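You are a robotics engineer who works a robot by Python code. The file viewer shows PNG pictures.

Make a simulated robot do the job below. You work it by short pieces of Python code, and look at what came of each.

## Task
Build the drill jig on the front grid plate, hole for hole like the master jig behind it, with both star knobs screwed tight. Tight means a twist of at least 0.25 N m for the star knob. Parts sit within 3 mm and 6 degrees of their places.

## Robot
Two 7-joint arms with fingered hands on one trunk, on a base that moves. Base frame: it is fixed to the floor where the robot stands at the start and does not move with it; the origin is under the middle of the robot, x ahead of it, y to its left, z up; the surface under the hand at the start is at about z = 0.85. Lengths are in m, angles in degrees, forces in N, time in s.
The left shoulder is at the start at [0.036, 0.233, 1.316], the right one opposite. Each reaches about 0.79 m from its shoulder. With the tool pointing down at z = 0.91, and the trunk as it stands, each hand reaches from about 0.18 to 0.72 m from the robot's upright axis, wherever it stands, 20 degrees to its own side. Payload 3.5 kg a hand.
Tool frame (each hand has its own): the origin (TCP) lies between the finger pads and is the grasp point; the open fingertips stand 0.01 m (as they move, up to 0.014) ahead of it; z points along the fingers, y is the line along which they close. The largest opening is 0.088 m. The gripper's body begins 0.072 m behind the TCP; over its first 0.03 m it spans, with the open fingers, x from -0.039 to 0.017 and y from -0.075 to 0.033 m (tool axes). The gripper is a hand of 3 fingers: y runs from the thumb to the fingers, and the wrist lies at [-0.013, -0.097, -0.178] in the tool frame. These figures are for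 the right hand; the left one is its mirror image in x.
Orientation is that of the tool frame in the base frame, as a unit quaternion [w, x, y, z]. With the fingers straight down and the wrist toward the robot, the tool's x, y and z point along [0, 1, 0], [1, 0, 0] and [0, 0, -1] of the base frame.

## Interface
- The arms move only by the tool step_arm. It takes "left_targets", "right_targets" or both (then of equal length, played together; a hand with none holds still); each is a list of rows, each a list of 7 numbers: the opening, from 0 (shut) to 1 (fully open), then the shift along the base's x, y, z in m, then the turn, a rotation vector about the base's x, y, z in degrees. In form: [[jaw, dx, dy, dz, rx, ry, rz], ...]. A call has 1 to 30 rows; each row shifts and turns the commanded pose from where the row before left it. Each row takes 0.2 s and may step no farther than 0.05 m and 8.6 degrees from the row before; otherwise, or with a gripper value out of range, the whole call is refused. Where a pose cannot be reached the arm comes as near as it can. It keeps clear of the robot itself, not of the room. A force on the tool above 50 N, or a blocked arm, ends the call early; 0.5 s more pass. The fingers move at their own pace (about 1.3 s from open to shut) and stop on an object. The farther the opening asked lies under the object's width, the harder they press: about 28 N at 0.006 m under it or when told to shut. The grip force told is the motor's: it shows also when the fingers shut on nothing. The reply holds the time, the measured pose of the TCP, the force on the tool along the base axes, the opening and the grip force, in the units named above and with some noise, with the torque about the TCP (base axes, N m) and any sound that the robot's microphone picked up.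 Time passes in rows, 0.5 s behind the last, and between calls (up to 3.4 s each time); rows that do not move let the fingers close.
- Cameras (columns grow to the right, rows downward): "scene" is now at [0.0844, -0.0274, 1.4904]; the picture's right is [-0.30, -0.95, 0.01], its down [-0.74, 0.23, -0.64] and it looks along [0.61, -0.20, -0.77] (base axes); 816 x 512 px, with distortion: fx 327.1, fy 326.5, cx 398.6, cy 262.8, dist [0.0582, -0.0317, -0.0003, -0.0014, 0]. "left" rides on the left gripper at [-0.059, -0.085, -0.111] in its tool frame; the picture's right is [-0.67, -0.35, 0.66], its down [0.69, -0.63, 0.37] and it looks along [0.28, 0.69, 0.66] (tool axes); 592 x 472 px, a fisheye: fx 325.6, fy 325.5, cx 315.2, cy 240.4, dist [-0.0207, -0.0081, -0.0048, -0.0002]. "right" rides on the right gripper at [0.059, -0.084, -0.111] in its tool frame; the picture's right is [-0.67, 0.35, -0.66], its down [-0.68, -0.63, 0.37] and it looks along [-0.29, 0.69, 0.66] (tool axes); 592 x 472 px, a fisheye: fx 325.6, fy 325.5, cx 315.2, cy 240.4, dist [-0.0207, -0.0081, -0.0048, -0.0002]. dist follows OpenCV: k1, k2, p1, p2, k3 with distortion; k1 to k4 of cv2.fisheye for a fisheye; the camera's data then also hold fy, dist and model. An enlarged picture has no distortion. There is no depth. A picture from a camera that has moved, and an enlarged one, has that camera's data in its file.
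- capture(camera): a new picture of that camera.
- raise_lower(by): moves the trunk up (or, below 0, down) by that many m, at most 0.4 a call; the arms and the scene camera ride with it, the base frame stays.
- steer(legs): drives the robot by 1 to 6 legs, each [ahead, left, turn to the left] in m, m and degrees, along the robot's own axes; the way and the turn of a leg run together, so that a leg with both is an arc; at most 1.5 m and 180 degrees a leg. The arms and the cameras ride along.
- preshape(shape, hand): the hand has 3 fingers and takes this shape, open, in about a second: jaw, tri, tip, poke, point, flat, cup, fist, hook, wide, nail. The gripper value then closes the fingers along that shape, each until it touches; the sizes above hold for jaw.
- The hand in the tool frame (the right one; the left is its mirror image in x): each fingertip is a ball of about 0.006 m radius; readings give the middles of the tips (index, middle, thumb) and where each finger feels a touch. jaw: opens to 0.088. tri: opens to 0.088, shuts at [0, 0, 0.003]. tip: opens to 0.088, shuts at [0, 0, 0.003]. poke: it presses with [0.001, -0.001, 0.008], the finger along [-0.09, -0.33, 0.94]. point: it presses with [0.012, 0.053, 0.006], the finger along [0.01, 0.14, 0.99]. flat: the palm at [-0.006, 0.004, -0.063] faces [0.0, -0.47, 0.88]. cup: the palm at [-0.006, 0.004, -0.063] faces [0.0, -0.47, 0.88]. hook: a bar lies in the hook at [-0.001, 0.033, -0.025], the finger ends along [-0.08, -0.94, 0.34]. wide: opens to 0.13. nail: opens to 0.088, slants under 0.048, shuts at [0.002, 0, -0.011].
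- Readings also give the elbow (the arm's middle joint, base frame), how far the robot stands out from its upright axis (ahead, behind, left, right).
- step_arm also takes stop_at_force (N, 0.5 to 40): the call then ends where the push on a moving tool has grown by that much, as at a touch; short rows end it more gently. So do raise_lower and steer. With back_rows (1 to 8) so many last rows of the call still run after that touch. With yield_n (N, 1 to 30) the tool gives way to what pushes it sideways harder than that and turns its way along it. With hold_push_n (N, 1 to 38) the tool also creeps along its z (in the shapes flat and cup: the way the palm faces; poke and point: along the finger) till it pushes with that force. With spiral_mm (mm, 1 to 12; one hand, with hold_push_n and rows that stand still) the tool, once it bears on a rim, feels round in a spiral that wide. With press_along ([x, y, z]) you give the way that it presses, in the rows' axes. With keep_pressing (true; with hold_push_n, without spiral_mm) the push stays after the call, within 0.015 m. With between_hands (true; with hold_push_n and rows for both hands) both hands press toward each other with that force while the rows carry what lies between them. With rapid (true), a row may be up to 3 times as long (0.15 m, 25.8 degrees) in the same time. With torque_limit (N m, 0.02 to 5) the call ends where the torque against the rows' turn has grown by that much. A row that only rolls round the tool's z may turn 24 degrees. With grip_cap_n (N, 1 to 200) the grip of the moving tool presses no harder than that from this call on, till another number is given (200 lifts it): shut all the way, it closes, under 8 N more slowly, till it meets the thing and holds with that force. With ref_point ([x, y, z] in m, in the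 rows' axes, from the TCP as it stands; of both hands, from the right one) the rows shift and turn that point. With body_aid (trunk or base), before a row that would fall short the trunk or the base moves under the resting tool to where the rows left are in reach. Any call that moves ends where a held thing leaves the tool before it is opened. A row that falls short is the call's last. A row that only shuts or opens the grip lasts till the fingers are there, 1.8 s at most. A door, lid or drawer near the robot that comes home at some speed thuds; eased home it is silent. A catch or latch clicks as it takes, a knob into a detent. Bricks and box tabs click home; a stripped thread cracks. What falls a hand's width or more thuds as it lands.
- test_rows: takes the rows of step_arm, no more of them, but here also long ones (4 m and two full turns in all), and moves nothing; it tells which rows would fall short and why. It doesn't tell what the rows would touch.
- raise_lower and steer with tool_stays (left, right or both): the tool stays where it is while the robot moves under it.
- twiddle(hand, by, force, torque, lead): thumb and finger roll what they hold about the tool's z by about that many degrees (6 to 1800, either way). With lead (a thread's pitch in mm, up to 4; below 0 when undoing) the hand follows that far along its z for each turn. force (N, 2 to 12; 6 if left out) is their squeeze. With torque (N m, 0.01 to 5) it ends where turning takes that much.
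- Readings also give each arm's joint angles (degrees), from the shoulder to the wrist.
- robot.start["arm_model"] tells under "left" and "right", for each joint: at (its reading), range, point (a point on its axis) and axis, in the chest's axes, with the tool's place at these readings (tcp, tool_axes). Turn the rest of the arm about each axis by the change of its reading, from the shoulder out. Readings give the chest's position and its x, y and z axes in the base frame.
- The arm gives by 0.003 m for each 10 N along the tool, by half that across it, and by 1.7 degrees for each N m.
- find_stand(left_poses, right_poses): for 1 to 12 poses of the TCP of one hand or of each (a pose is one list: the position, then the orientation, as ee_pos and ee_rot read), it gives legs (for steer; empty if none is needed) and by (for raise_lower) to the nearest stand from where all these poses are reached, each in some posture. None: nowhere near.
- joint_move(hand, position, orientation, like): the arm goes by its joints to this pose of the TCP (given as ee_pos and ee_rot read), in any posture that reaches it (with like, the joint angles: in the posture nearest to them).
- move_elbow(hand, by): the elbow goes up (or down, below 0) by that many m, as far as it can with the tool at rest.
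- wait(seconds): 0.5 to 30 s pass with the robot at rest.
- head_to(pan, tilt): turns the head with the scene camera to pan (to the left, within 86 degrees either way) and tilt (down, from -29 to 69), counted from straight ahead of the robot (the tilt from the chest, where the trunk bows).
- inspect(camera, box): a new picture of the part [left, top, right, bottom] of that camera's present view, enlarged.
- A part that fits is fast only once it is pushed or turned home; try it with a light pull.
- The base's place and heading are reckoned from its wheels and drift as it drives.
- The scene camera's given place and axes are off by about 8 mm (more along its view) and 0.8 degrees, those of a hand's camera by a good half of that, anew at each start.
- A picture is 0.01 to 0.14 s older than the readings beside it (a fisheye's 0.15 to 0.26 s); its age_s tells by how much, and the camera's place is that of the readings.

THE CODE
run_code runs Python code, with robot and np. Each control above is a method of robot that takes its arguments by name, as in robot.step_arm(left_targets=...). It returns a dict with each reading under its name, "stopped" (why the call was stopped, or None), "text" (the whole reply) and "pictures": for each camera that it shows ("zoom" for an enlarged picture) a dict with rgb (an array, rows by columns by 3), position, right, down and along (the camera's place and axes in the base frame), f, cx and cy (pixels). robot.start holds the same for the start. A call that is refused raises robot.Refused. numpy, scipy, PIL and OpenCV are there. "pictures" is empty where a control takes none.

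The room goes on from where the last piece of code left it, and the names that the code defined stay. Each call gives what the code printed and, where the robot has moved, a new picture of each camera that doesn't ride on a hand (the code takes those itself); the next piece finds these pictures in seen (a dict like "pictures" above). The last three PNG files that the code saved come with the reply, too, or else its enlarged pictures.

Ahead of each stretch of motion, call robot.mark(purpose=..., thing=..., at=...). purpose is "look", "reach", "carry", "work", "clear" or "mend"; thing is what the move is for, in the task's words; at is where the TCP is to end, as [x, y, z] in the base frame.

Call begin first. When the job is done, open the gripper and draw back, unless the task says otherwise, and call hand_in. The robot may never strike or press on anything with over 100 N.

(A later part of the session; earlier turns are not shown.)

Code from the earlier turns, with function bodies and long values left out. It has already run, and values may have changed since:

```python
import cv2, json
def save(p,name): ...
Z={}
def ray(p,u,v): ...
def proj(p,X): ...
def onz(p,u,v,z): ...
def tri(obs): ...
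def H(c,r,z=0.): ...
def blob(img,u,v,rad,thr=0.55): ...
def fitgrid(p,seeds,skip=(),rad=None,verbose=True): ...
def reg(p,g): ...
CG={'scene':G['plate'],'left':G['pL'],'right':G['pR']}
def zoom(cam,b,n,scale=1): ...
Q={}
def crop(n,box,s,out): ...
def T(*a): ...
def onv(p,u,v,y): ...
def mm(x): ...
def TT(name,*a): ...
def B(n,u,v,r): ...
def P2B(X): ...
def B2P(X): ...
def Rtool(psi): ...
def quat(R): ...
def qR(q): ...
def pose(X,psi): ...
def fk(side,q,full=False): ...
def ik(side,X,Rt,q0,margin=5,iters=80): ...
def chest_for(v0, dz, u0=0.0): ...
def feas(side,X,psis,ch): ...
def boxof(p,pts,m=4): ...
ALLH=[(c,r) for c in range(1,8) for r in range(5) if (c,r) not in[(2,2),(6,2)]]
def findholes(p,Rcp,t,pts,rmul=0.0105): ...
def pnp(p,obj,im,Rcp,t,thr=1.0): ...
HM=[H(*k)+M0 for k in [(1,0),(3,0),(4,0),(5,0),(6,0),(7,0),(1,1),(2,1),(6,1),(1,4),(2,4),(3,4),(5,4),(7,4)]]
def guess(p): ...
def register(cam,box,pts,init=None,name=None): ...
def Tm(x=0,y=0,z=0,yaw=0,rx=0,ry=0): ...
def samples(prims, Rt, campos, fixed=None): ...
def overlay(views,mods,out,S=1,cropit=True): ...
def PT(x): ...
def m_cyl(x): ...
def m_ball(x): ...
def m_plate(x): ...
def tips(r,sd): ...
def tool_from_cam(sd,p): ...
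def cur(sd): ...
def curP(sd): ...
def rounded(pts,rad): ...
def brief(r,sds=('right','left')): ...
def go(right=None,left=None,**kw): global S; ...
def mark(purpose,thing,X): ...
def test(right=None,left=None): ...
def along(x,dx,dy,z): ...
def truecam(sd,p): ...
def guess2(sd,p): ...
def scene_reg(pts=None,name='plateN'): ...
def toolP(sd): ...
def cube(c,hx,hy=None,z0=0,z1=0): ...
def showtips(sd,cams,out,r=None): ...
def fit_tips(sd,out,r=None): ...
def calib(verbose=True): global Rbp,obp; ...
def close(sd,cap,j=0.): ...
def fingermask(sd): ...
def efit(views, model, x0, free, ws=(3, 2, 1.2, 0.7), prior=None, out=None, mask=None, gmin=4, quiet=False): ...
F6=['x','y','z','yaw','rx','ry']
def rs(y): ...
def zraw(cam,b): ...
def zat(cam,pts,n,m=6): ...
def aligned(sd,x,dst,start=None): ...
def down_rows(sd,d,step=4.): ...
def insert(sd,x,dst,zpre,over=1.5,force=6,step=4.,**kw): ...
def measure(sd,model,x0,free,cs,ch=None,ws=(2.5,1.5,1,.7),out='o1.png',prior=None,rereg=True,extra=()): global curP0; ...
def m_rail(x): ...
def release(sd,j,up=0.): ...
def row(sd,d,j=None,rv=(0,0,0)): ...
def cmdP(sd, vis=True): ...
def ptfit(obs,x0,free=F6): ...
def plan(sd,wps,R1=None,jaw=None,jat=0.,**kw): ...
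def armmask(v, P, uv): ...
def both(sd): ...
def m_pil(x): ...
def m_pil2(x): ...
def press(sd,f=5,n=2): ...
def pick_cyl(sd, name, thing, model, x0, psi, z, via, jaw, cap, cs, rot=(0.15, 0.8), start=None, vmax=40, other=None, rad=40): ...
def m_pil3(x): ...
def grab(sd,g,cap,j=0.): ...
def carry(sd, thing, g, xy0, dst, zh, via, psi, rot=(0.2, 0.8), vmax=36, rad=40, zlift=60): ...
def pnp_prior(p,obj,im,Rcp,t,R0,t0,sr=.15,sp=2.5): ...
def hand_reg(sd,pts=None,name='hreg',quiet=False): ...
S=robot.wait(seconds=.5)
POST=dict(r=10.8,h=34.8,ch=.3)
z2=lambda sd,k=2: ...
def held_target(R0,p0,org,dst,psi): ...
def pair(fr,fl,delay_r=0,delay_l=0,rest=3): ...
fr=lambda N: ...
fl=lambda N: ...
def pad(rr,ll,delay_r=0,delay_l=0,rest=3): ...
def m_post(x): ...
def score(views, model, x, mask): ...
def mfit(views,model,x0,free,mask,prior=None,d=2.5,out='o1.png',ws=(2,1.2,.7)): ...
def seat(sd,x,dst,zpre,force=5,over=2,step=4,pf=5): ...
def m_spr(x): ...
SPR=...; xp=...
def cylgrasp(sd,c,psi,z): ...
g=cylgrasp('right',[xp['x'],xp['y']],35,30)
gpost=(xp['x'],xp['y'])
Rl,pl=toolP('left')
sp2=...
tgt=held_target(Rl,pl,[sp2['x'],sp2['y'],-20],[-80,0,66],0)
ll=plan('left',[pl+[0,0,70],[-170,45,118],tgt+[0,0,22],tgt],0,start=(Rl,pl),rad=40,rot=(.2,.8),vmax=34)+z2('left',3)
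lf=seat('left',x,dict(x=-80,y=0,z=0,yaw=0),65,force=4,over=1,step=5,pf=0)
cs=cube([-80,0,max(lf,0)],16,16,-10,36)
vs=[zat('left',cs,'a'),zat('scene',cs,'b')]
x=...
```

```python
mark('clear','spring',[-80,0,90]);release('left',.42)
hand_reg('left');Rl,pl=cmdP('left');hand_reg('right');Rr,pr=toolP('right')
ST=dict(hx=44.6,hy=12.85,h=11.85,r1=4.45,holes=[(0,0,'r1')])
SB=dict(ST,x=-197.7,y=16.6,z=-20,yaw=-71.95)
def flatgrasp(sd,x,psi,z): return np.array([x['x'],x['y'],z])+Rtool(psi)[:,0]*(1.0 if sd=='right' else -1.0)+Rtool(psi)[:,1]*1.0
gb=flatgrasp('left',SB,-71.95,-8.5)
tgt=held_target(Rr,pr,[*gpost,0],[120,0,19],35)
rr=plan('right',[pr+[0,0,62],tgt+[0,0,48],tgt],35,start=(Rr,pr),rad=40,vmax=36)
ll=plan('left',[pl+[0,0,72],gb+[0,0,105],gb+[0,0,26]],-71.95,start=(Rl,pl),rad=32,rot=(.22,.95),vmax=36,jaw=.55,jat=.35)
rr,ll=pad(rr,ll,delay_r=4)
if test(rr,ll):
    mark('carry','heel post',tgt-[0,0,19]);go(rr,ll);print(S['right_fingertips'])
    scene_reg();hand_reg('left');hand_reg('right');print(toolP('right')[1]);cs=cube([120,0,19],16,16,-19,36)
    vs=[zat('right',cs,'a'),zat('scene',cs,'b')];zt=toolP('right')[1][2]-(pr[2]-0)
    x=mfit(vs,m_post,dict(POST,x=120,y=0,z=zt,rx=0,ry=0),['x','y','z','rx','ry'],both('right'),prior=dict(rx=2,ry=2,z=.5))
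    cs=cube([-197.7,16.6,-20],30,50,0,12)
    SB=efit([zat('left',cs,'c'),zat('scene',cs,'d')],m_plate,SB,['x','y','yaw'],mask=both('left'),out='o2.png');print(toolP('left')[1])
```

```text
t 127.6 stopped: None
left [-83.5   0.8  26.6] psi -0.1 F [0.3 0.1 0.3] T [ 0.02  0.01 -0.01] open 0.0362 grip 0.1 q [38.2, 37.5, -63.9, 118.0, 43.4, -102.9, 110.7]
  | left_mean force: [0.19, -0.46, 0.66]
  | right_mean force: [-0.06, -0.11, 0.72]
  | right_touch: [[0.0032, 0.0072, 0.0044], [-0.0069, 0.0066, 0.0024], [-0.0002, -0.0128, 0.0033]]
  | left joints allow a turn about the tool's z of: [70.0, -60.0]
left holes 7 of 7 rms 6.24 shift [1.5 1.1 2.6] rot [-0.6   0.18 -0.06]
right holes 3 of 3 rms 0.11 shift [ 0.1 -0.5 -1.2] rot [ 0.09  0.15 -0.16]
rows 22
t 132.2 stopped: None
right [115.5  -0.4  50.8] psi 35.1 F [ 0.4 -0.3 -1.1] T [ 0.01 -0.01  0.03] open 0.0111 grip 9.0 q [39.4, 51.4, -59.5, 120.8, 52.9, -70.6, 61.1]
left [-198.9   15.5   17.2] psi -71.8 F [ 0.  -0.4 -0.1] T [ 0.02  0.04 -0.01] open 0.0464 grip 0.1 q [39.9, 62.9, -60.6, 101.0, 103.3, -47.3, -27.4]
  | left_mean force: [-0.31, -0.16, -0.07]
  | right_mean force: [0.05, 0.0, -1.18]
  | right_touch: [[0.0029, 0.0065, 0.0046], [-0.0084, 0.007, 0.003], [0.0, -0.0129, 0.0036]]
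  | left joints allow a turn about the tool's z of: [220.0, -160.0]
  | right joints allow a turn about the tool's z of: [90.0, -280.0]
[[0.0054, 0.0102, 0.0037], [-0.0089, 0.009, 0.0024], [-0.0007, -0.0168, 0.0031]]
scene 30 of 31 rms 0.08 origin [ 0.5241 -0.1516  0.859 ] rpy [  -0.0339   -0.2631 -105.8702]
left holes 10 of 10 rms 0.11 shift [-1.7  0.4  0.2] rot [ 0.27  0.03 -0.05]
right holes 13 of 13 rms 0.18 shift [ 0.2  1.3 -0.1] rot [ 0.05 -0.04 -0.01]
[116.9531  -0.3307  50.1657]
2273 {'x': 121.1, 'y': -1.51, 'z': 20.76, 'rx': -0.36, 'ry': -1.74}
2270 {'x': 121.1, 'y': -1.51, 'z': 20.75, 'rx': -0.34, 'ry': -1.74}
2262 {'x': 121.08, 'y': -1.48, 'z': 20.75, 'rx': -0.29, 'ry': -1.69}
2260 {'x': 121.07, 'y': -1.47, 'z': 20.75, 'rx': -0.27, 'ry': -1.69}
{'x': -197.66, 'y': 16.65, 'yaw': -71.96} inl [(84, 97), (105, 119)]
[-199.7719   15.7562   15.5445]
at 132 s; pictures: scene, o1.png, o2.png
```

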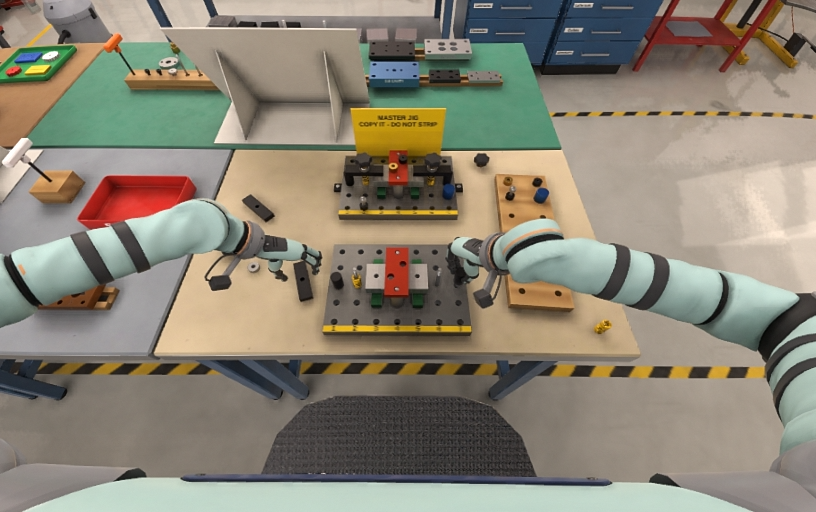

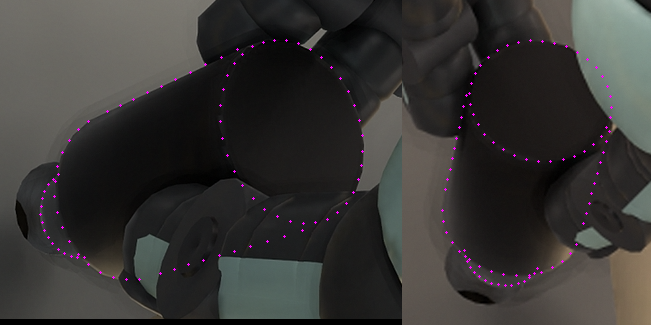

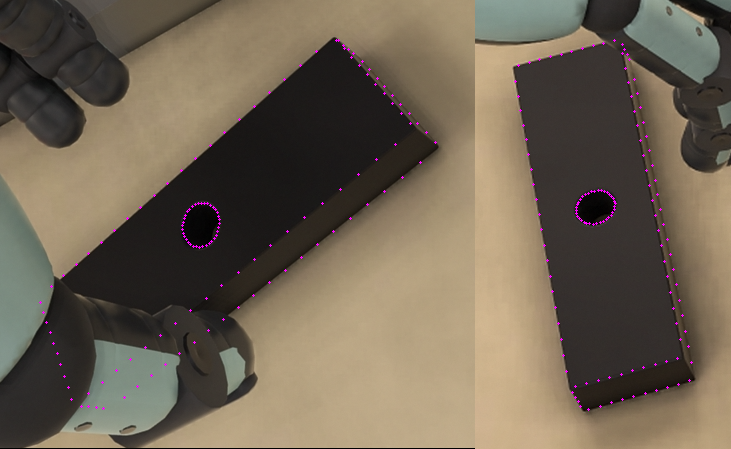

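```python
USED={(c,r) for c in(3,4,5) for r in(1,2,3)}|{(1,2),(7,2)}
HP=[H(*k) for k in ALLH if k not in USED]
_hand_reg=hand_reg
def hand_reg(sd,pts=None,name='hreg',quiet=False):
    p=robot.capture(camera=sd)['pictures'][sd];init=guess2(sd,p);q=reg(p,init);pts=np.array(pts or HP+HM)
    uv=proj(q,pts);rr=np.hypot(uv[:,0]-p['cx'],uv[:,1]-p['cy'])
    k=(uv[:,0]>5)&(uv[:,0]<587)&(uv[:,1]>5)&(uv[:,1]<467)&(rr<305);g=None
    if k.sum()>=2:
        obj=[];im=[];F=800.;P0=dict(f=F,cx=0.,cy=0.);left=list(np.where(k)[0]);nt=0
        while left and nt<8:
            c=min(left,key=lambda i:np.linalg.norm(pts[i]-q['position']));grp=[i for i in left if np.abs(uv[i]-uv[c]).max()<110]
            left=[i for i in left if i not in grp];u=uv[grp];nt+=1
            z=zraw(sd,[max(0,u[:,0].min()-26),max(0,u[:,1].min()-26),min(591,u[:,0].max()+26),min(471,u[:,1].max()+26)])
            o,i2=findholes(z,*init,list(pts[grp]),rmul=.0125)
            for X,w in zip(o,i2): obj.append(X);im.append((w-[z['cx'],z['cy']])/z['f']*F)
        obj=np.array(obj);im=np.array(im);n0=len(obj)
        while len(obj)>=2:
            Rcp,t,n,rms=pnp_prior(P0,obj,im,*init,*init);sh=mm(-Rcp.T@t+init[0].T@init[1])
            if rms<.4 and np.linalg.norm(sh)<5:
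                g=(Rcp,t,p)
                if not quiet: print(sd,'holes',n,'of',n0,'rms %.2f'%rms,'shift',sh)
                break
            if len(obj)==2: break
            best=min(range(len(obj)),key=lambda i:pnp_prior(P0,np.delete(obj,i,0),np.delete(im,i,0),*init,*init)[3]);obj=np.delete(obj,best,0);im=np.delete(im,best,0)
    if g is None: g=(init[0],init[1],p);print(sd,'no holes seen: readings only')
    CG[sd]=g;Q[sd+'N']=reg(p,g);return g
mark('carry','heel post',[116,1,30])
lf=seat('right',x,dict(x=120,y=0,z=0,yaw=0),17)
scene_reg();hand_reg('right');print(toolP('right')[1])
cs=cube([120,0,0],16,16,-2,36+max(lf,0));vs=[zat('right',cs,'a'),zat('scene',cs,'b')]
x=mfit(vs,m_post,dict(POST,x=120,y=0,z=max(lf,0),rx=0,ry=0),['x','y','z','rx','ry'],both('right'),prior=dict(rx=2,ry=2,z=1),d=1.5)
```

```text
t 134.5 stopped: stopped in row 8 (right hand): the force on the tool changed by as much as was asked; the commanded pose now lies on the row's line, as far along as the tool got
right [114.1   2.   31.1] psi 35.4 F [ 0.5 -0.6 -0.9] T [-0.01  0.02  0.  ] open 0.0114 grip 9.1 q [37.0, 50.1, -59.8, 117.7, 49.1, -65.9, 58.6]
  | right_touch: [[0.0033, 0.0055, 0.0044], [-0.0066, 0.0068, 0.0034], [-0.0006, -0.0147, 0.0039]]
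  | right joints allow a turn about the tool's z of: [100.0, -270.0]
  | stopped in row 8 (right hand): the force on the tool changed by as much as was asked; the commanded pose now lies on the row's line, as far along as the tool got
above seat 1.1
t 135.3 stopped: None
right [114.1   2.   30.6] psi 35.4 F [ 2.5 -1.6  3. ] T [ 0.   -0.01 -0.03] open 0.0114 grip 9.1 q [37.0, 50.0, -59.9, 117.5, 49.1, -65.8, 58.5]
  | left_mean force: [0.02, 0.24, -0.05]
  | right_mean force: [-0.97, -0.52, 2.17]
  | right_touch: [[0.0042, 0.0051, 0.0035], [-0.0065, 0.0064, 0.0029], [0.0004, -0.0137, 0.0023]]
  | right joints allow a turn about the tool's z of: [100.0, -270.0]
above seat 0.6
scene 29 of 30 rms 0.06 origin [ 0.5241 -0.1516  0.859 ] rpy [  -0.0286   -0.2713 -105.8736]
right holes 12 of 12 rms 0.16 shift [ 0.1 -0.1  0.3]
[115.3495   2.3342  29.5594]
2358 {'x': 119.36, 'y': -0.16, 'z': 1.07, 'rx': -0.46, 'ry': -0.67}
2336 {'x': 119.33, 'y': -0.08, 'z': 1.01, 'rx': -0.42, 'ry': -0.61}
2270 {'x': 119.29, 'y': -0.0, 'z': 0.96, 'rx': -0.38, 'ry': -0.54}
2270 {'x': 119.35, 'y': 0.04, 'z': 1.0, 'rx': -0.25, 'ry': -0.66}
at 135 s; pictures: scene, o1.png
```

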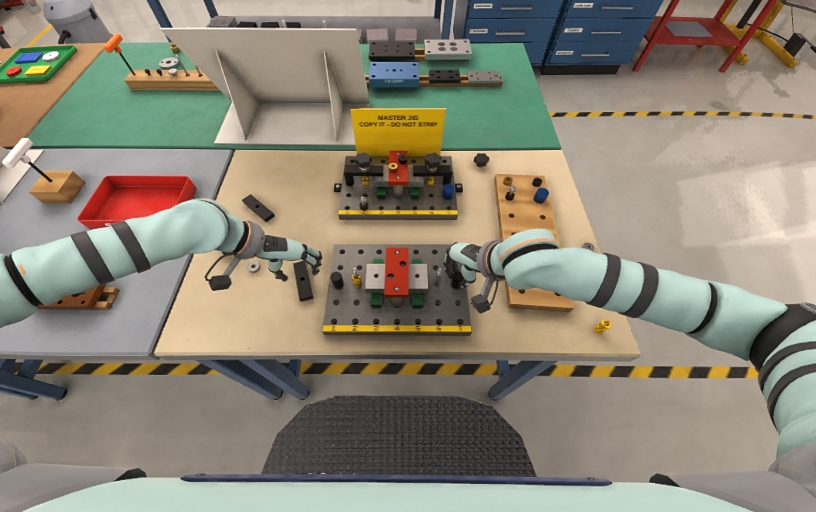

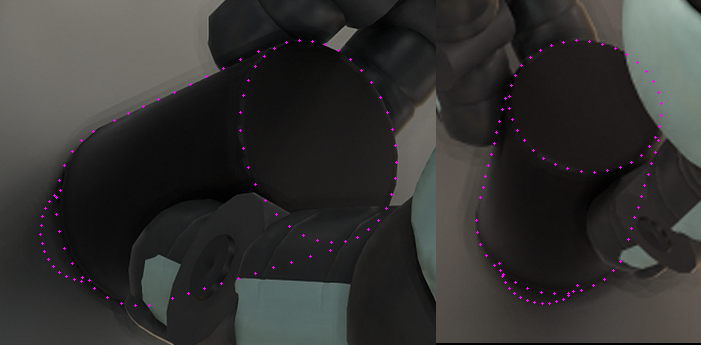

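```python
mark('clear','heel post',[115,2,80]);release('right',.45)
hand_reg('right');Rr,pr=cmdP('right');hand_reg('left');Rl,pl=toolP('left')
cs=cube([383.8,-86,-20],16,16,0,36)
spR=efit([zat('scene',cs,'b'),Q['r3'],Q['rackR']],m_spr,dict(SPR,x=383.8,y=-86,z=-20),['x','y'],out='o1.png')
g=cylgrasp('right',[spR['x'],spR['y']],25,8);gb=flatgrasp('left',SB,SB['yaw'],-8.5)
rr=plan('right',[pr+[0,0,52],g+[0,0,65],g+[0,0,24]],25,start=(Rr,pr),rad=35,vmax=40)
ll=plan('left',[gb+[0,0,14],gb],SB['yaw'],start=(Rl,pl),rad=8,vmax=7)
rr,ll=pad(rr,ll,delay_l=4,rest=3)
if test(rr,ll):
    mark('reach','spring and strap',g);go(rr,ll)
    scene_reg();hand_reg('right');hand_reg('left');print(toolP('right')[1],toolP('left')[1],gb)
    sp2=efit([zat('right',cs,'sp')],m_spr,spR,['x','y'],out='o2.png',mask=both('right'),ws=(4,3,2,1.2,.8))
```

```text
t 137.3 stopped: None
right [113.5   2.1  30.7] psi 35.4 F [0.4 0.7 0.2] T [0.01 0.02 0.01] open 0.0396 grip 0.1 q [37.0, 50.0, -59.8, 117.6, 49.0, -65.9, 58.6]
  | left_mean force: [-0.19, -0.21, 0.02]
  | right_mean force: [-0.08, -0.21, -0.08]
  | right joints allow a turn about the tool's z of: [100.0, -270.0]
right holes 11 of 11 rms 0.16 shift [ 0.  -0.   0.2]
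left holes 10 of 10 rms 0.09 shift [-1.8  0.4  0.3]
{'x': 384.38, 'y': -86.09} inl [(61, 84), (37, 71), (38, 80)]
rows 15
t 140.4 stopped: None
right [384.4 -87.1  31.8] psi 24.5 F [ 0.7  0.1 -0.2] T [ 0.01 -0.01 -0.01] open 0.0394 grip 0.1 q [3.6, 96.0, -46.2, 122.1, 39.0, -17.8, 48.3]
left [-193.6   15.7   -7. ] psi -71.8 F [-0.4 -0.1  0.6] T [0.02 0.01 0.  ] open 0.0464 grip 0.0 q [38.7, 59.9, -61.5, 97.7, 101.4, -46.2, -29.1]
  | left_mean force: [0.02, 0.12, 0.01]
  | right_mean force: [0.04, -0.46, -0.26]
  | left joints allow a turn about the tool's z of: [220.0, -160.0]
  | right joints allow a turn about the tool's z of: [100.0, 0.0]
scene 32 of 33 rms 0.08 origin [ 0.5241 -0.1516  0.859 ] rpy [  -0.0338   -0.2613 -105.8639]
right holes 5 of 5 rms 0.05 shift [ 0.9 -0.9 -1. ]
left holes 8 of 8 rms 0.09 shift [-2.2 -0.3 -0.4]
[384.9351 -87.191   30.4045] [-196.0437   15.3414   -8.2454] [-196.3981   16.011    -8.5   ]
{'x': 383.88, 'y': -85.41} inl [(77, 84)]
at 140 s; pictures: scene, o1.png, o2.png
```

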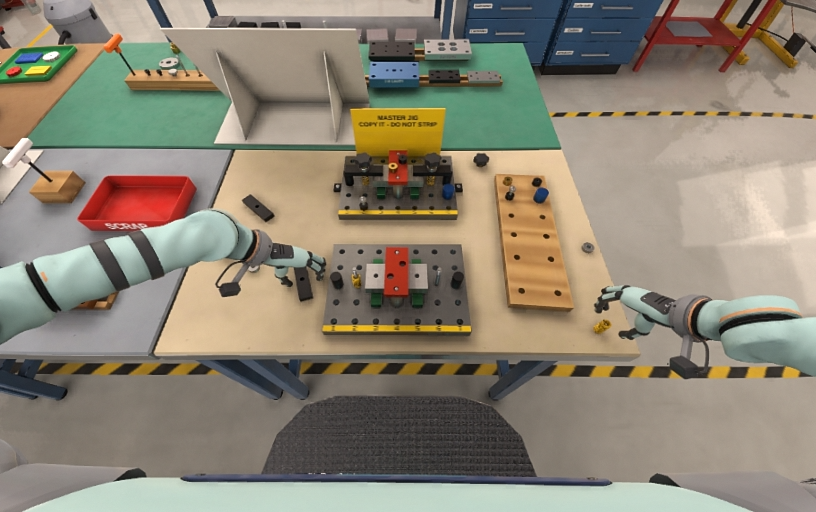

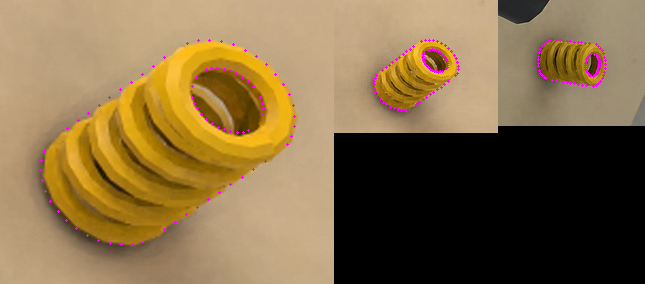

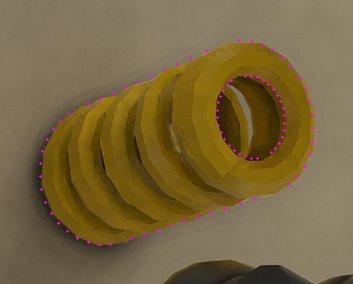

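```python
g=cylgrasp('right',[sp2['x'],sp2['y']],25,8);Rr,pr=toolP('right')
r1=plan('right',[g],start=(Rr,pr),vmax=8)
tgt=held_target(Rr,g,[sp2['x'],sp2['y'],-20],[80,0,66],4)
r2=plan('right',[g+[0,0,70],[190,-30,120],tgt+[0,0,22],tgt],4,start=(Rr,g),rad=40,rot=(.2,.8),vmax=34)
print(robot.test_rows(right_targets=r1)['text']);print(robot.test_rows(right_targets=r1+r2)['text'])
```

```text
every row is in reach
right fingertips at the last pose, as now bent (base frame): [[0.365, -0.483, 0.872], [0.366, -0.498, 0.873], [0.314, -0.497, 0.874]]
every row is in reach
right fingertips at the last pose, as now bent (base frame): [[0.53, -0.223, 0.958], [0.526, -0.237, 0.959], [0.478, -0.217, 0.96]]
at 140 s; pictures: scene
```

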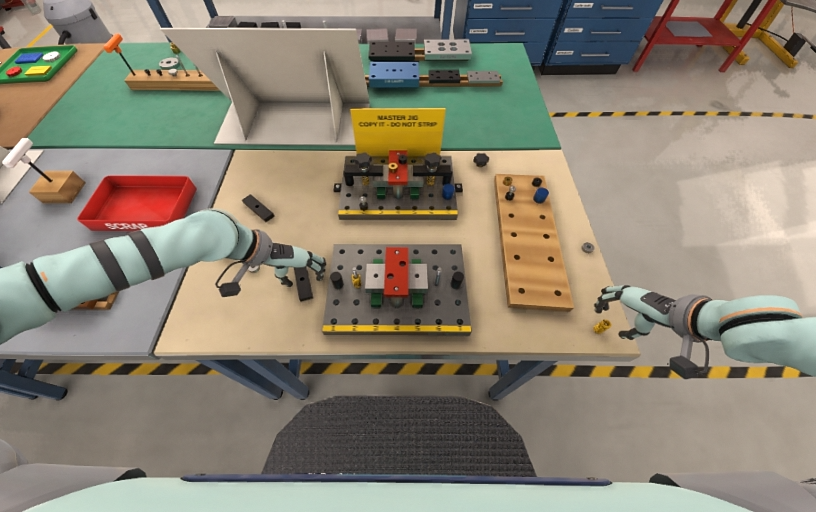

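```python
go(r1);hand_reg('right');print(toolP('right')[1],g)
go([row('right',[0,0,0],0)],[row('left',[0,0,0],0)],grip_cap_n=10);print(S['right_fingertips'],S['left_fingertips'])
hand_reg('left');Rl,pl=toolP('left')
cs=cube([-197.7,16.6,-20],30,50,0,12)
SB2=efit([zat('left',cs,'c')],m_plate,SB,['x','y','yaw'],mask=both('left'),out='o2.png')
R1,tgt=aligned('left',SB2,dict(x=-80,y=0,z=66.5,yaw=0));print(tgt)
ll=plan('left',[pl+[0,0,95],tgt+[0,0,26],tgt],R1,start=(Rl,pl),rad=40,rot=(.27,.9),vmax=30)+z2('left',3);print(len(ll))
if S['left_opening']>.012 and test(left=ll):
    mark('carry','strap',tgt-[0,0,31]);go(left=ll);print(S['left_fingertips'])
    cs=cube([-80,0,66],48,18,-12,14)
    x=measure('left',m_plate,dict(ST,x=-80,y=0,z=66.5,yaw=0,rx=0,ry=0),F6,cs,ws=(4,2.5,1.5,1,.7));print(toolP('left')[1])
```

```text
t 141.5 stopped: None
right [380.4 -84.2   8.3] psi 24.5 F [ 1.1  0.9 -0.7] T [-0.01 -0.01  0.01] open 0.0394 grip 0.0 q [4.3, 91.1, -47.5, 119.2, 38.1, -19.3, 46.9]
  | right joints allow a turn about the tool's z of: [150.0, 0.0]
right holes 2 of 2 rms 0.04 shift [ 0.3 -0.7  2.2]
[380.412  -84.1823  11.0657] [382.367 -85.232   8.   ]
t 143.2 stopped: None
right [380.3 -84.2   8.7] psi 24.5 F [-0.4 -0.   0.1] T [-0.02  0.05  0.01] open 0.0047 grip 8.9 q [4.2, 91.2, -47.4, 119.3, 38.0, -19.3, 46.9]
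left [-193.8   15.6   -7.1] psi -71.7 F [-0.9 -0.5  0. ] T [ 0.01 -0.03 -0.01] open 0.02 grip 9.8 q [38.7, 59.9, -61.5, 97.7, 101.3, -46.2, -29.1]
  | left_mean force: [0.05, -0.25, -0.03]
  | left_touch: [[-0.0047, 0.0087, 0.0037], [0.0093, 0.0077, 0.0033], [0.0006, -0.0168, 0.0026]]
  | right_mean force: [0.0, -0.02, 0.24]
  | right_touch: [[0.0006, -0.0009, 0.0032], [-0.0085, 0.0051, 0.0032], [-0.0015, -0.0097, 0.0032]]
  | left joints allow a turn about the tool's z of: [220.0, -160.0]
  | right joints allow a turn about the tool's z of: [150.0, 0.0]
[[0.0058, 0.0003, 0.0032], [-0.0093, 0.0089, 0.0029], [-0.0004, -0.014, 0.0033]] [[-0.0048, 0.0131, 0.0027], [0.0086, 0.0129, 0.0028], [0.0001, -0.0221, 0.0031]]
left holes 8 of 9 rms 0.11 shift [-1.8 -0.1 -0.2]
{'x': -198.91, 'y': 16.35, 'yaw': -71.05} inl [(69, 78)]
[-78.1648   2.7013  78.3277]
25
t 144.1 stopped: stopped in row 2 (right hand): the held thing left the tool; the commanded pose is now the measured one
left [-193.    15.3   -6.9] psi -71.8 F [ 0.  -0.5 -1.2] T [ 0.01 -0.01  0.  ] open 0.0176 grip 9.7 q [38.7, 59.9, -61.5, 97.9, 101.2, -46.2, -28.9]
  | left_touch: [[-0.005, 0.0086, 0.0034], [0.0095, 0.0093, 0.0037], [0.0006, -0.0179, 0.0028]]
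  | left joints allow a turn about the tool's z of: [220.0, -160.0]
  | stopped in row 2 (right hand): the held thing left the tool; the commanded pose is now the measured one
[[-0.0053, 0.0116, 0.0036], [0.0092, 0.0119, 0.0041], [-0.0002, -0.0212, 0.0027]]
scene 32 of 33 rms 0.08 origin [ 0.5241 -0.1516  0.859 ] rpy [  -0.0328   -0.2651 -105.8639]
left holes 8 of 8 rms 0.27 shift [-2.3 -0.2 -0.2]
{'x': -75.46, 'y': -0.45, 'z': 67.73, 'yaw': -0.09, 'rx': 0.16, 'ry': 0.69} inl [(59, 89), (16, 26)]
[-195.6669   15.1189   -7.904 ]
at 144 s; pictures: scene, o2.png, o1.png
```

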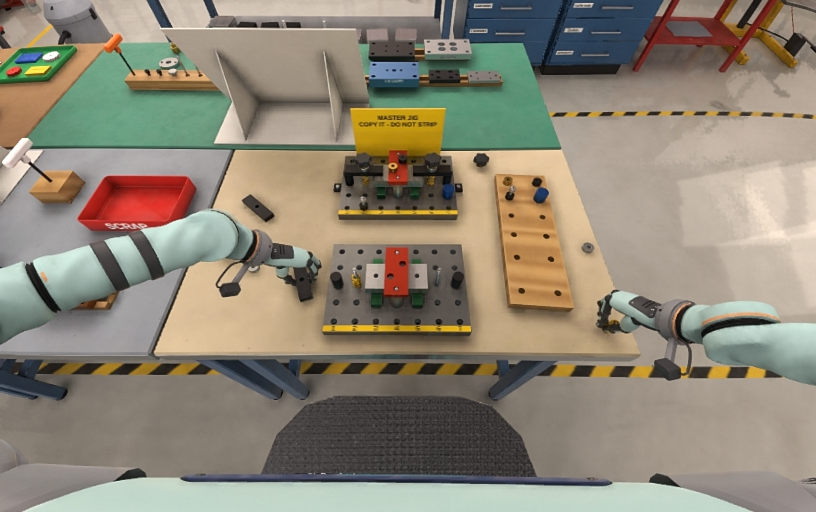

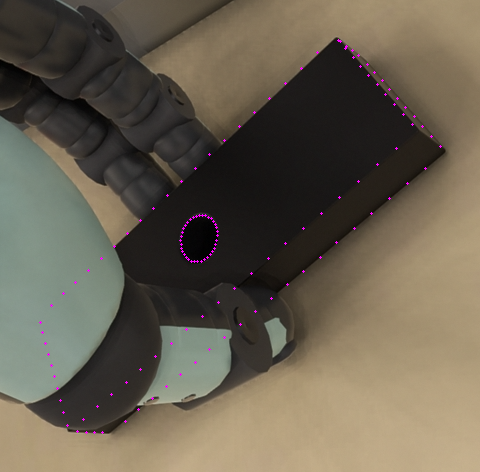

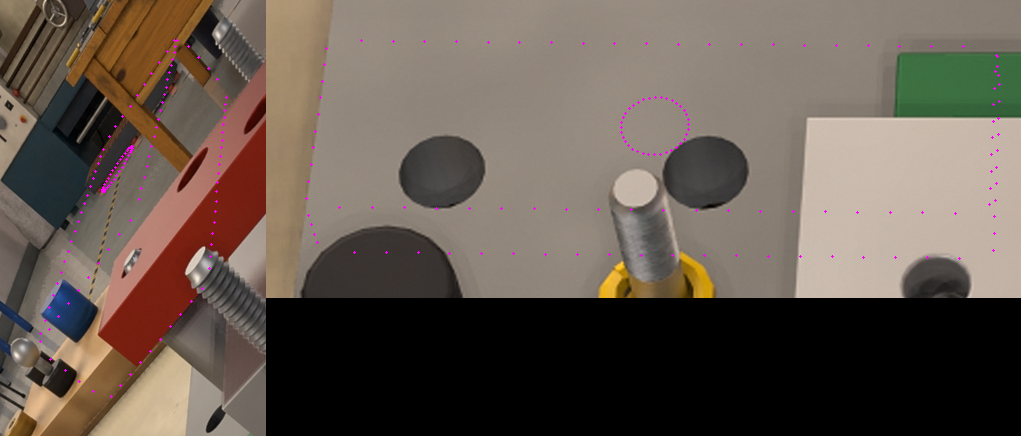

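```python
brief(S,['right']);print(S['right_fingertips'],S.get('right_touch'))
hand_reg('right');cs=cube([383.8,-86,-20],35,35,0,40)
save(zat('right',cs,'a'),'a.png');save(zat('scene',cs,'b'),'b.png');print(toolP('right')[1])
```

```text
t 144.1 stopped: stopped in row 2 (right hand): the held thing left the tool; the commanded pose is now the measured one
right [380.4 -84.2   8.7] psi 24.5 F [-0.9 -0.7 -0.3] T [ 0.03 -0.01 -0.01] open 0.0 grip 1.6 q [4.2, 91.2, -47.4, 119.3, 38.0, -19.3, 47.0]
  | left_touch: [[-0.005, 0.0086, 0.0034], [0.0095, 0.0093, 0.0037], [0.0006, -0.0179, 0.0028]]
  | left joints allow a turn about the tool's z of: [220.0, -160.0]
  | stopped in row 2 (right hand): the held thing left the tool; the commanded pose is now the measured one
[[0.0049, 0.0003, 0.003], [-0.0087, 0.0027, 0.0029], [-0.0016, -0.0096, 0.003]] None
right holes 2 of 2 rms 0.04 shift [ 0.3 -0.3 -0.2]
[380.3249 -83.8204   8.9613]
at 144 s; pictures: a.png, b.png
```

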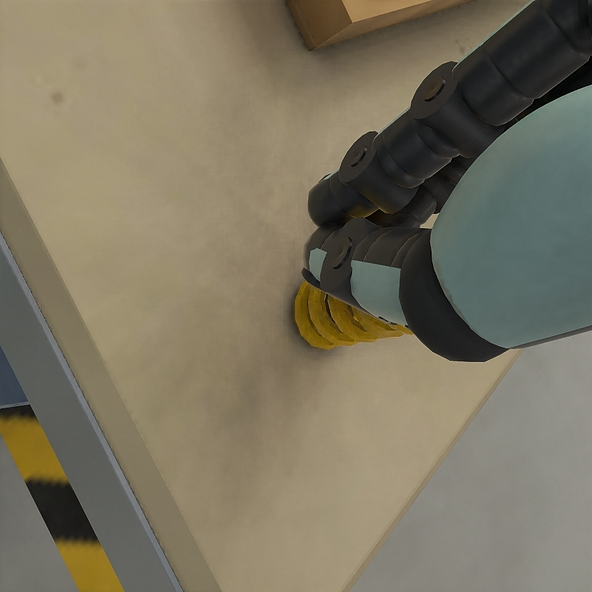

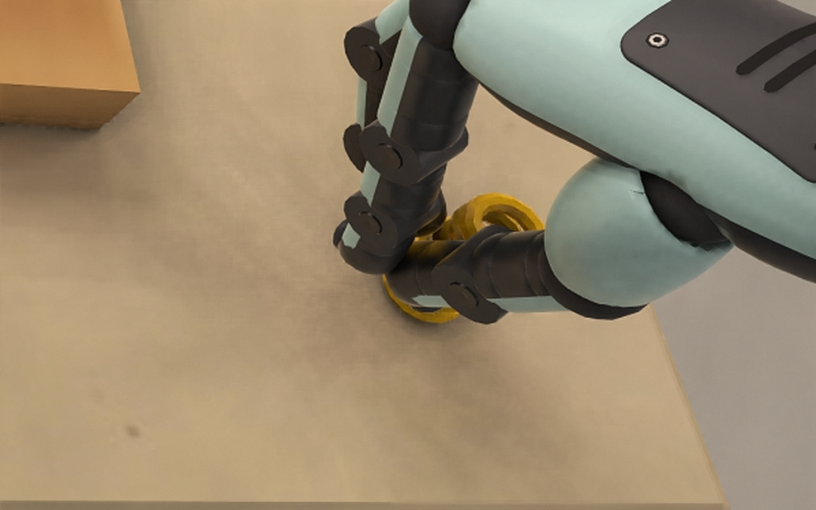

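```python
print(mm(onz(Q['b'],497,222,.013)))
c=mm(onz(Q['b'],497,222,.013))
sp2=mfit([Q['a'],Q['b']],m_spr,dict(SPR,x=c[0],y=c[1],z=-20,rx=0,ry=0),['x','y','rx','ry'],lambda v,P,uv:yellow(v,uv),prior=dict(rx=3,ry=3),d=1.5) if False else None
def yellow(v,P,uv):
    im=v['rgb'].astype(int);h,w=im.shape[:2];m=((im[...,0]-im[...,2]>45)&(im[...,2]<.35*im[...,0])).astype(np.uint8);m=cv2.dilate(m,np.ones((21,21)))
    return m[np.clip(uv[:,1].astype(int),0,h-1),np.clip(uv[:,0].astype(int),0,w-1)]>0
fm=both('right')
sp2=mfit([Q['a'],Q['b']],m_spr,dict(SPR,x=c[0],y=c[1],z=-20,rx=0,ry=0),['x','y','rx','ry'],lambda v,P,uv:yellow(v,P,uv)&fm(v,P,uv),prior=dict(rx=3,ry=3),d=1.5)
R,p=toolP('right');print(R.T@(np.array([sp2['x'],sp2['y'],p[2]])-p))
```

```text
[398.5 -83.7  13. ]
934 {'x': 398.04, 'y': -83.85, 'rx': -2.86, 'ry': -0.95}
818 {'x': 400.34, 'y': -84.8, 'rx': 1.32, 'ry': -1.69}
814 {'x': 401.05, 'y': -85.2, 'rx': 0.7, 'ry': -3.07}
813 {'x': 399.98, 'y': -84.72, 'rx': 1.6, 'ry': -0.95}
[-16.1003  -7.3888  -0.0567]
at 144 s; pictures: o1.png
```

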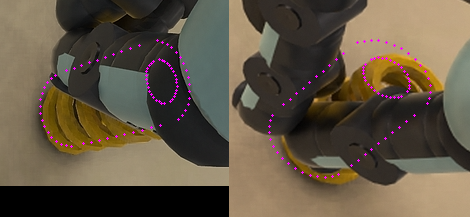

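```python
hand_reg('left');Rl,pl=toolP('left');cs=cube([-197.7,16.6,-20],30,50,0,14)
SB2=efit([zat('left',cs,'c')],m_plate,dict(SB2,z=-19.7),['x','y','yaw'],mask=both('left'),out='o2.png')
R1,tgt=aligned('left',SB2,dict(x=-80,y=0,z=66.5,yaw=0));print(tgt)
ll=plan('left',[pl+[0,0,95],tgt+[0,0,26],tgt],R1,start=(Rl,pl),rad=40,rot=(.25,.93),vmax=30);print(len(ll))
Rr,pr=toolP('right')
rr=[row('right',Rr[:,0]*1.5,0)]*2+[row('right',[0,0,0],.52)]
rr,ll=pad(rr,ll,rest=3)
if test(rr,ll):
    mark('carry','strap',tgt-[0,0,31]);go(rr,ll);print(S['left_fingertips'])
    cs=cube([-80,0,66],48,18,-12,14)
    x=measure('left',m_plate,dict(ST,x=-80,y=0,z=66.5,yaw=0,rx=0,ry=0),F6,cs,ws=(4,2.5,1.5,1,.7));print(toolP('left')[1])
    hand_reg('right');cs=cube([399,-84.5,-20],16,16,0,36);fm=both('right')
    sp2=mfit([zat('right',cs,'c'),zat('scene',cs,'d')],m_spr,dict(SPR,x=399,y=-84.5,z=-20),['x','y'],lambda v,P,uv:yellow(v,P,uv)&fm(v,P,uv),d=1.5,out='o2.png')
```

```text
left holes 7 of 8 rms 0.13 shift [-2.2 -0.3 -0.3]
{'x': -198.13, 'y': 16.0, 'yaw': -70.77} inl [(71, 80)]
[-78.3273   2.1468  78.1695]
20
rows 23
t 149.6 stopped: None
right [377.4 -85.3   9.8] psi 24.5 F [ 0.7 -0.2  0.5] T [-0.02 -0.03  0.  ] open 0.0448 grip 0.1 q [3.6, 90.9, -46.7, 119.9, 37.5, -20.2, 47.8]
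left [-77.9   1.5  79.6] psi -1.1 F [-0.5 -0.4 -1.8] T [-0.04  0.04  0.01] open 0.0173 grip 10.5 q [45.8, 39.3, -62.8, 122.9, 56.7, -111.9, 115.8]
  | left_mean force: [0.08, 0.15, -2.15]
  | left_touch: [[-0.0049, 0.0076, 0.0031], [0.0096, 0.0077, 0.0027], [0.0002, -0.0191, 0.0029]]
  | right_mean force: [-0.13, -0.04, -0.03]
  | left joints allow a turn about the tool's z of: [320.0, -30.0]
  | right joints allow a turn about the tool's z of: [150.0, -10.0]
[[-0.0053, 0.0116, 0.0036], [0.009, 0.0123, 0.0028], [0.0006, -0.0218, 0.0031]]
scene 28 of 29 rms 0.09 origin [ 0.5241 -0.1515  0.859 ] rpy [  -0.0319   -0.2729 -105.8647]
left holes 8 of 9 rms 0.17 shift [ 1.4  0.5 -0.2]
{'x': -78.5, 'y': -2.27, 'z': 68.63, 'yaw': 2.65, 'rx': -0.42, 'ry': 4.12} inl [(68, 80), (20, 32)]
[-76.3777   1.3877  78.8504]
right holes 3 of 3 rms 0.03 shift [ 0.4  0.3 -0.6]
2288 {'x': 399.74, 'y': -85.41}
2284 {'x': 399.75, 'y': -85.42}
2282 {'x': 399.75, 'y': -85.41}
2281 {'x': 399.75, 'y': -85.41}
at 150 s; pictures: scene, o1.png, o2.png
```

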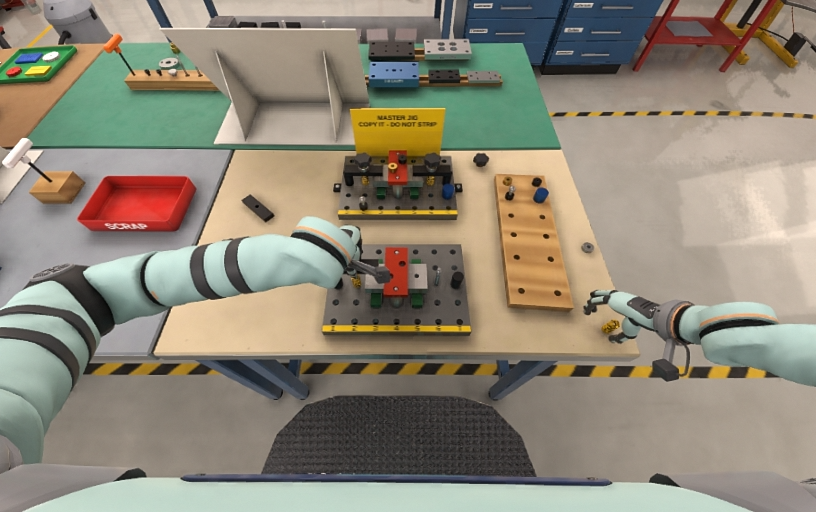

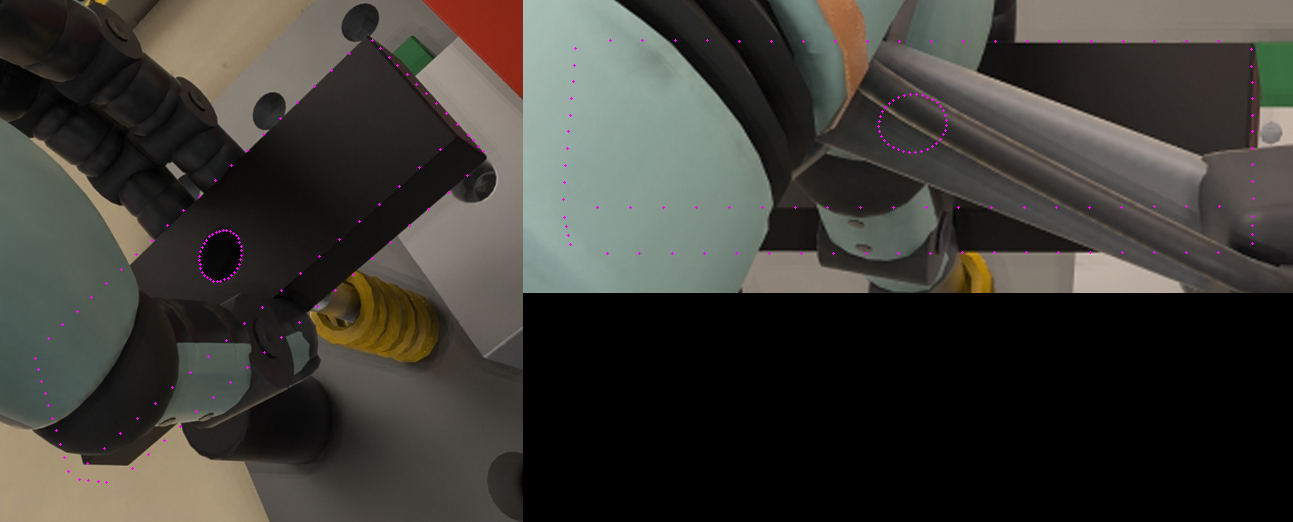

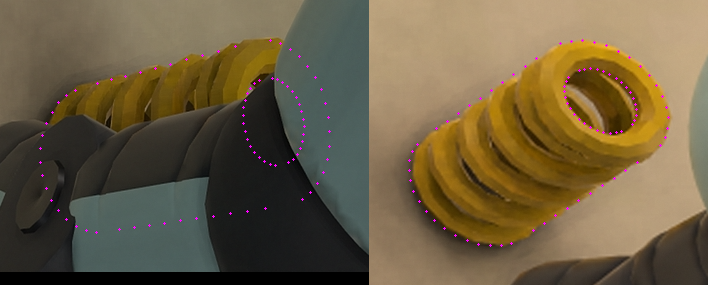

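```python
spR2=sp2
def mstart(views,model,x0,free,mask,var,prior=None,ws=(2,1.2,.7),out='o1.png'):
    import itertools
    res=[]
    for combo in itertools.product(*var.values()):
        xi=dict(x0);[xi.__setitem__(k,x0[k]+d) for k,d in zip(var,combo)]
        x=efit(views,model,xi,free,ws=ws,prior=prior,mask=mask,quiet=True);res.append((score(views,model,x,mask),x))
    res.sort(key=lambda r:-r[0])
    for s_,x in res[:4]: print(round(s_),{k:round(x[k],2) for k in free})
    if out: overlay(views,[model(res[0][1])],out)
    return res[0][1]
fl_=fingermask('left')
def msk(v,P,uv):
    m=armmask(v,P,uv)
    if v is Q['a']: return m&(fl_(v,P,uv)|((P[:,0]<-.112)&(P[:,1]<-.008)&(P[:,2]<.074)))
    return m&fl_(v,P,uv)
x=mstart([Q['a'],Q['b']],m_plate,dict(ST,x=-78,y=-1.5,z=67.5,yaw=1,rx=0,ry=1),F6,msk,dict(ry=(-2,0,2),yaw=(-1.5,0,1.5),z=(-1,1)))
save(Z['a'],'a.png')
```

```text
3023 {'x': -77.94, 'y': -1.85, 'z': 67.89, 'yaw': -0.32, 'rx': -0.84, 'ry': -0.25}
3009 {'x': -77.97, 'y': -1.42, 'z': 67.48, 'yaw': -0.56, 'rx': -0.3, 'ry': -0.36}
2932 {'x': -77.68, 'y': -3.16, 'z': 69.61, 'yaw': 1.77, 'rx': -1.41, 'ry': 2.6}
2916 {'x': -77.88, 'y': -2.94, 'z': 69.38, 'yaw': 2.02, 'rx': -1.16, 'ry': 3.0}
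at 150 s; pictures: o1.png, a.png
```

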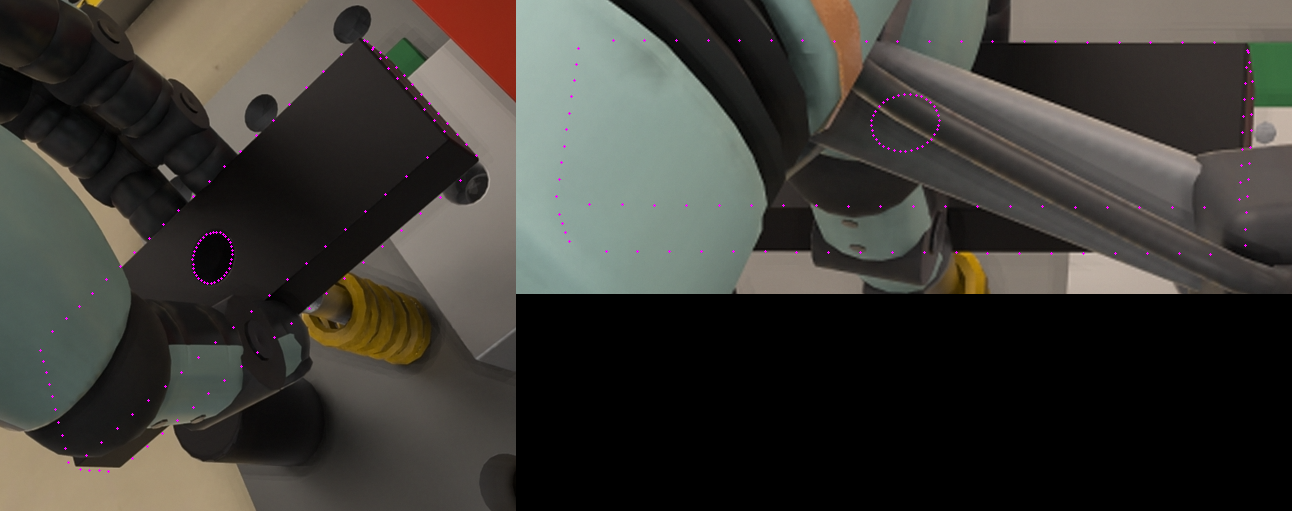

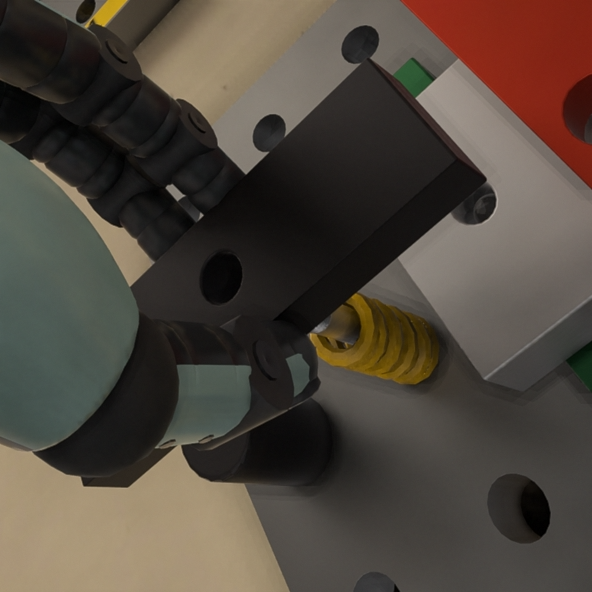

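```python
x=ptfit([('a',(44.7,12.9,11.9),(370,60)),('a',(44.7,-12.9,11.9),(454,158)),('a',(44.7,-12.9,0),(487,177)),('a',(-44.7,-12.9,11.9),(84,486)),('a',(-44.7,-12.9,0),(129,487)),('a',(0,0,12),(221,277))],x)
x=efit([Q['a'],Q['b']],m_plate,x,F6,ws=(1,.7,.5),mask=msk,out='o1.png')
```

```text
[-78.6111  -0.3765  65.4327   0.0475  -1.1304  -0.1223] 3.697387427755757
{'x': -77.95, 'y': -1.65, 'z': 67.75, 'yaw': -0.52, 'rx': -0.51, 'ry': -0.31} inl [(75, 88), (30, 32)]
at 150 s; pictures: o1.png
```

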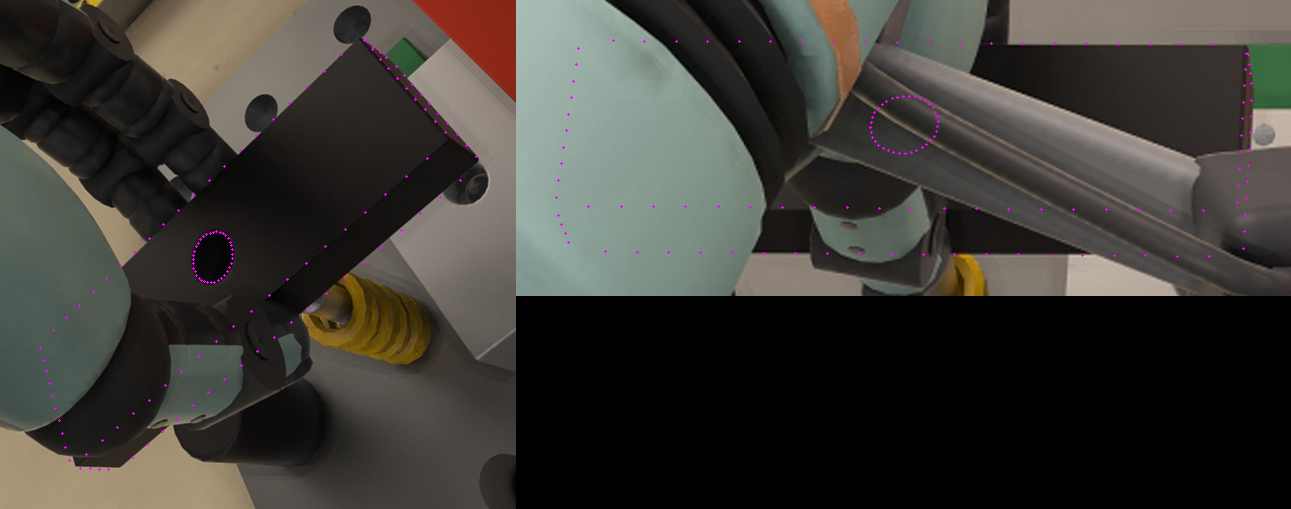

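```python
lf=seat('left',x,dict(x=-80,y=0,z=35.2,yaw=0),65,force=6,over=2,step=5,pf=0)
scene_reg();hand_reg('left');print(toolP('left')[1]);zz=35.2+max(lf,0)
cs=cube([-80,0,zz],48,18,-12,28);vs=[zat('left',cs,'a'),zat('scene',cs,'b')]
x=efit(vs,m_plate,dict(ST,x=-80,y=0,z=zz,yaw=0,rx=0,ry=0,holes=[]),F6,ws=(2,1.2,.7),prior=dict(rx=1,ry=1),mask=both('left'),out='o1.png')
```

```text
t 152.1 stopped: None
left [-80.6   4.   47. ] psi -0.6 F [ 1.1 -1.8  4. ] T [-0.04 -0.    0.03] open 0.0191 grip 10.1 q [43.2, 38.8, -65.4, 119.1, 49.2, -105.5, 113.4]
  | left_touch: [[-0.0048, 0.0075, 0.0028], [0.008, 0.0079, 0.0033], [-0.0001, -0.0172, 0.003]]
  | left joints allow a turn about the tool's z of: [70.0, -60.0]
above seat -0.1
scene 27 of 27 rms 0.09 origin [ 0.5241 -0.1516  0.859 ] rpy [  -0.0355   -0.2673 -105.8599]
left holes 8 of 10 rms 0.17 shift [ 0.8 -0.3  0.1]
[-79.2153   2.9484  46.2818]
{'x': -80.79, 'y': 1.34, 'z': 33.79, 'yaw': 0.83, 'rx': 0.19, 'ry': 0.32} inl [(46, 47), (23, 40)]
at 152 s; pictures: scene, o1.png
```

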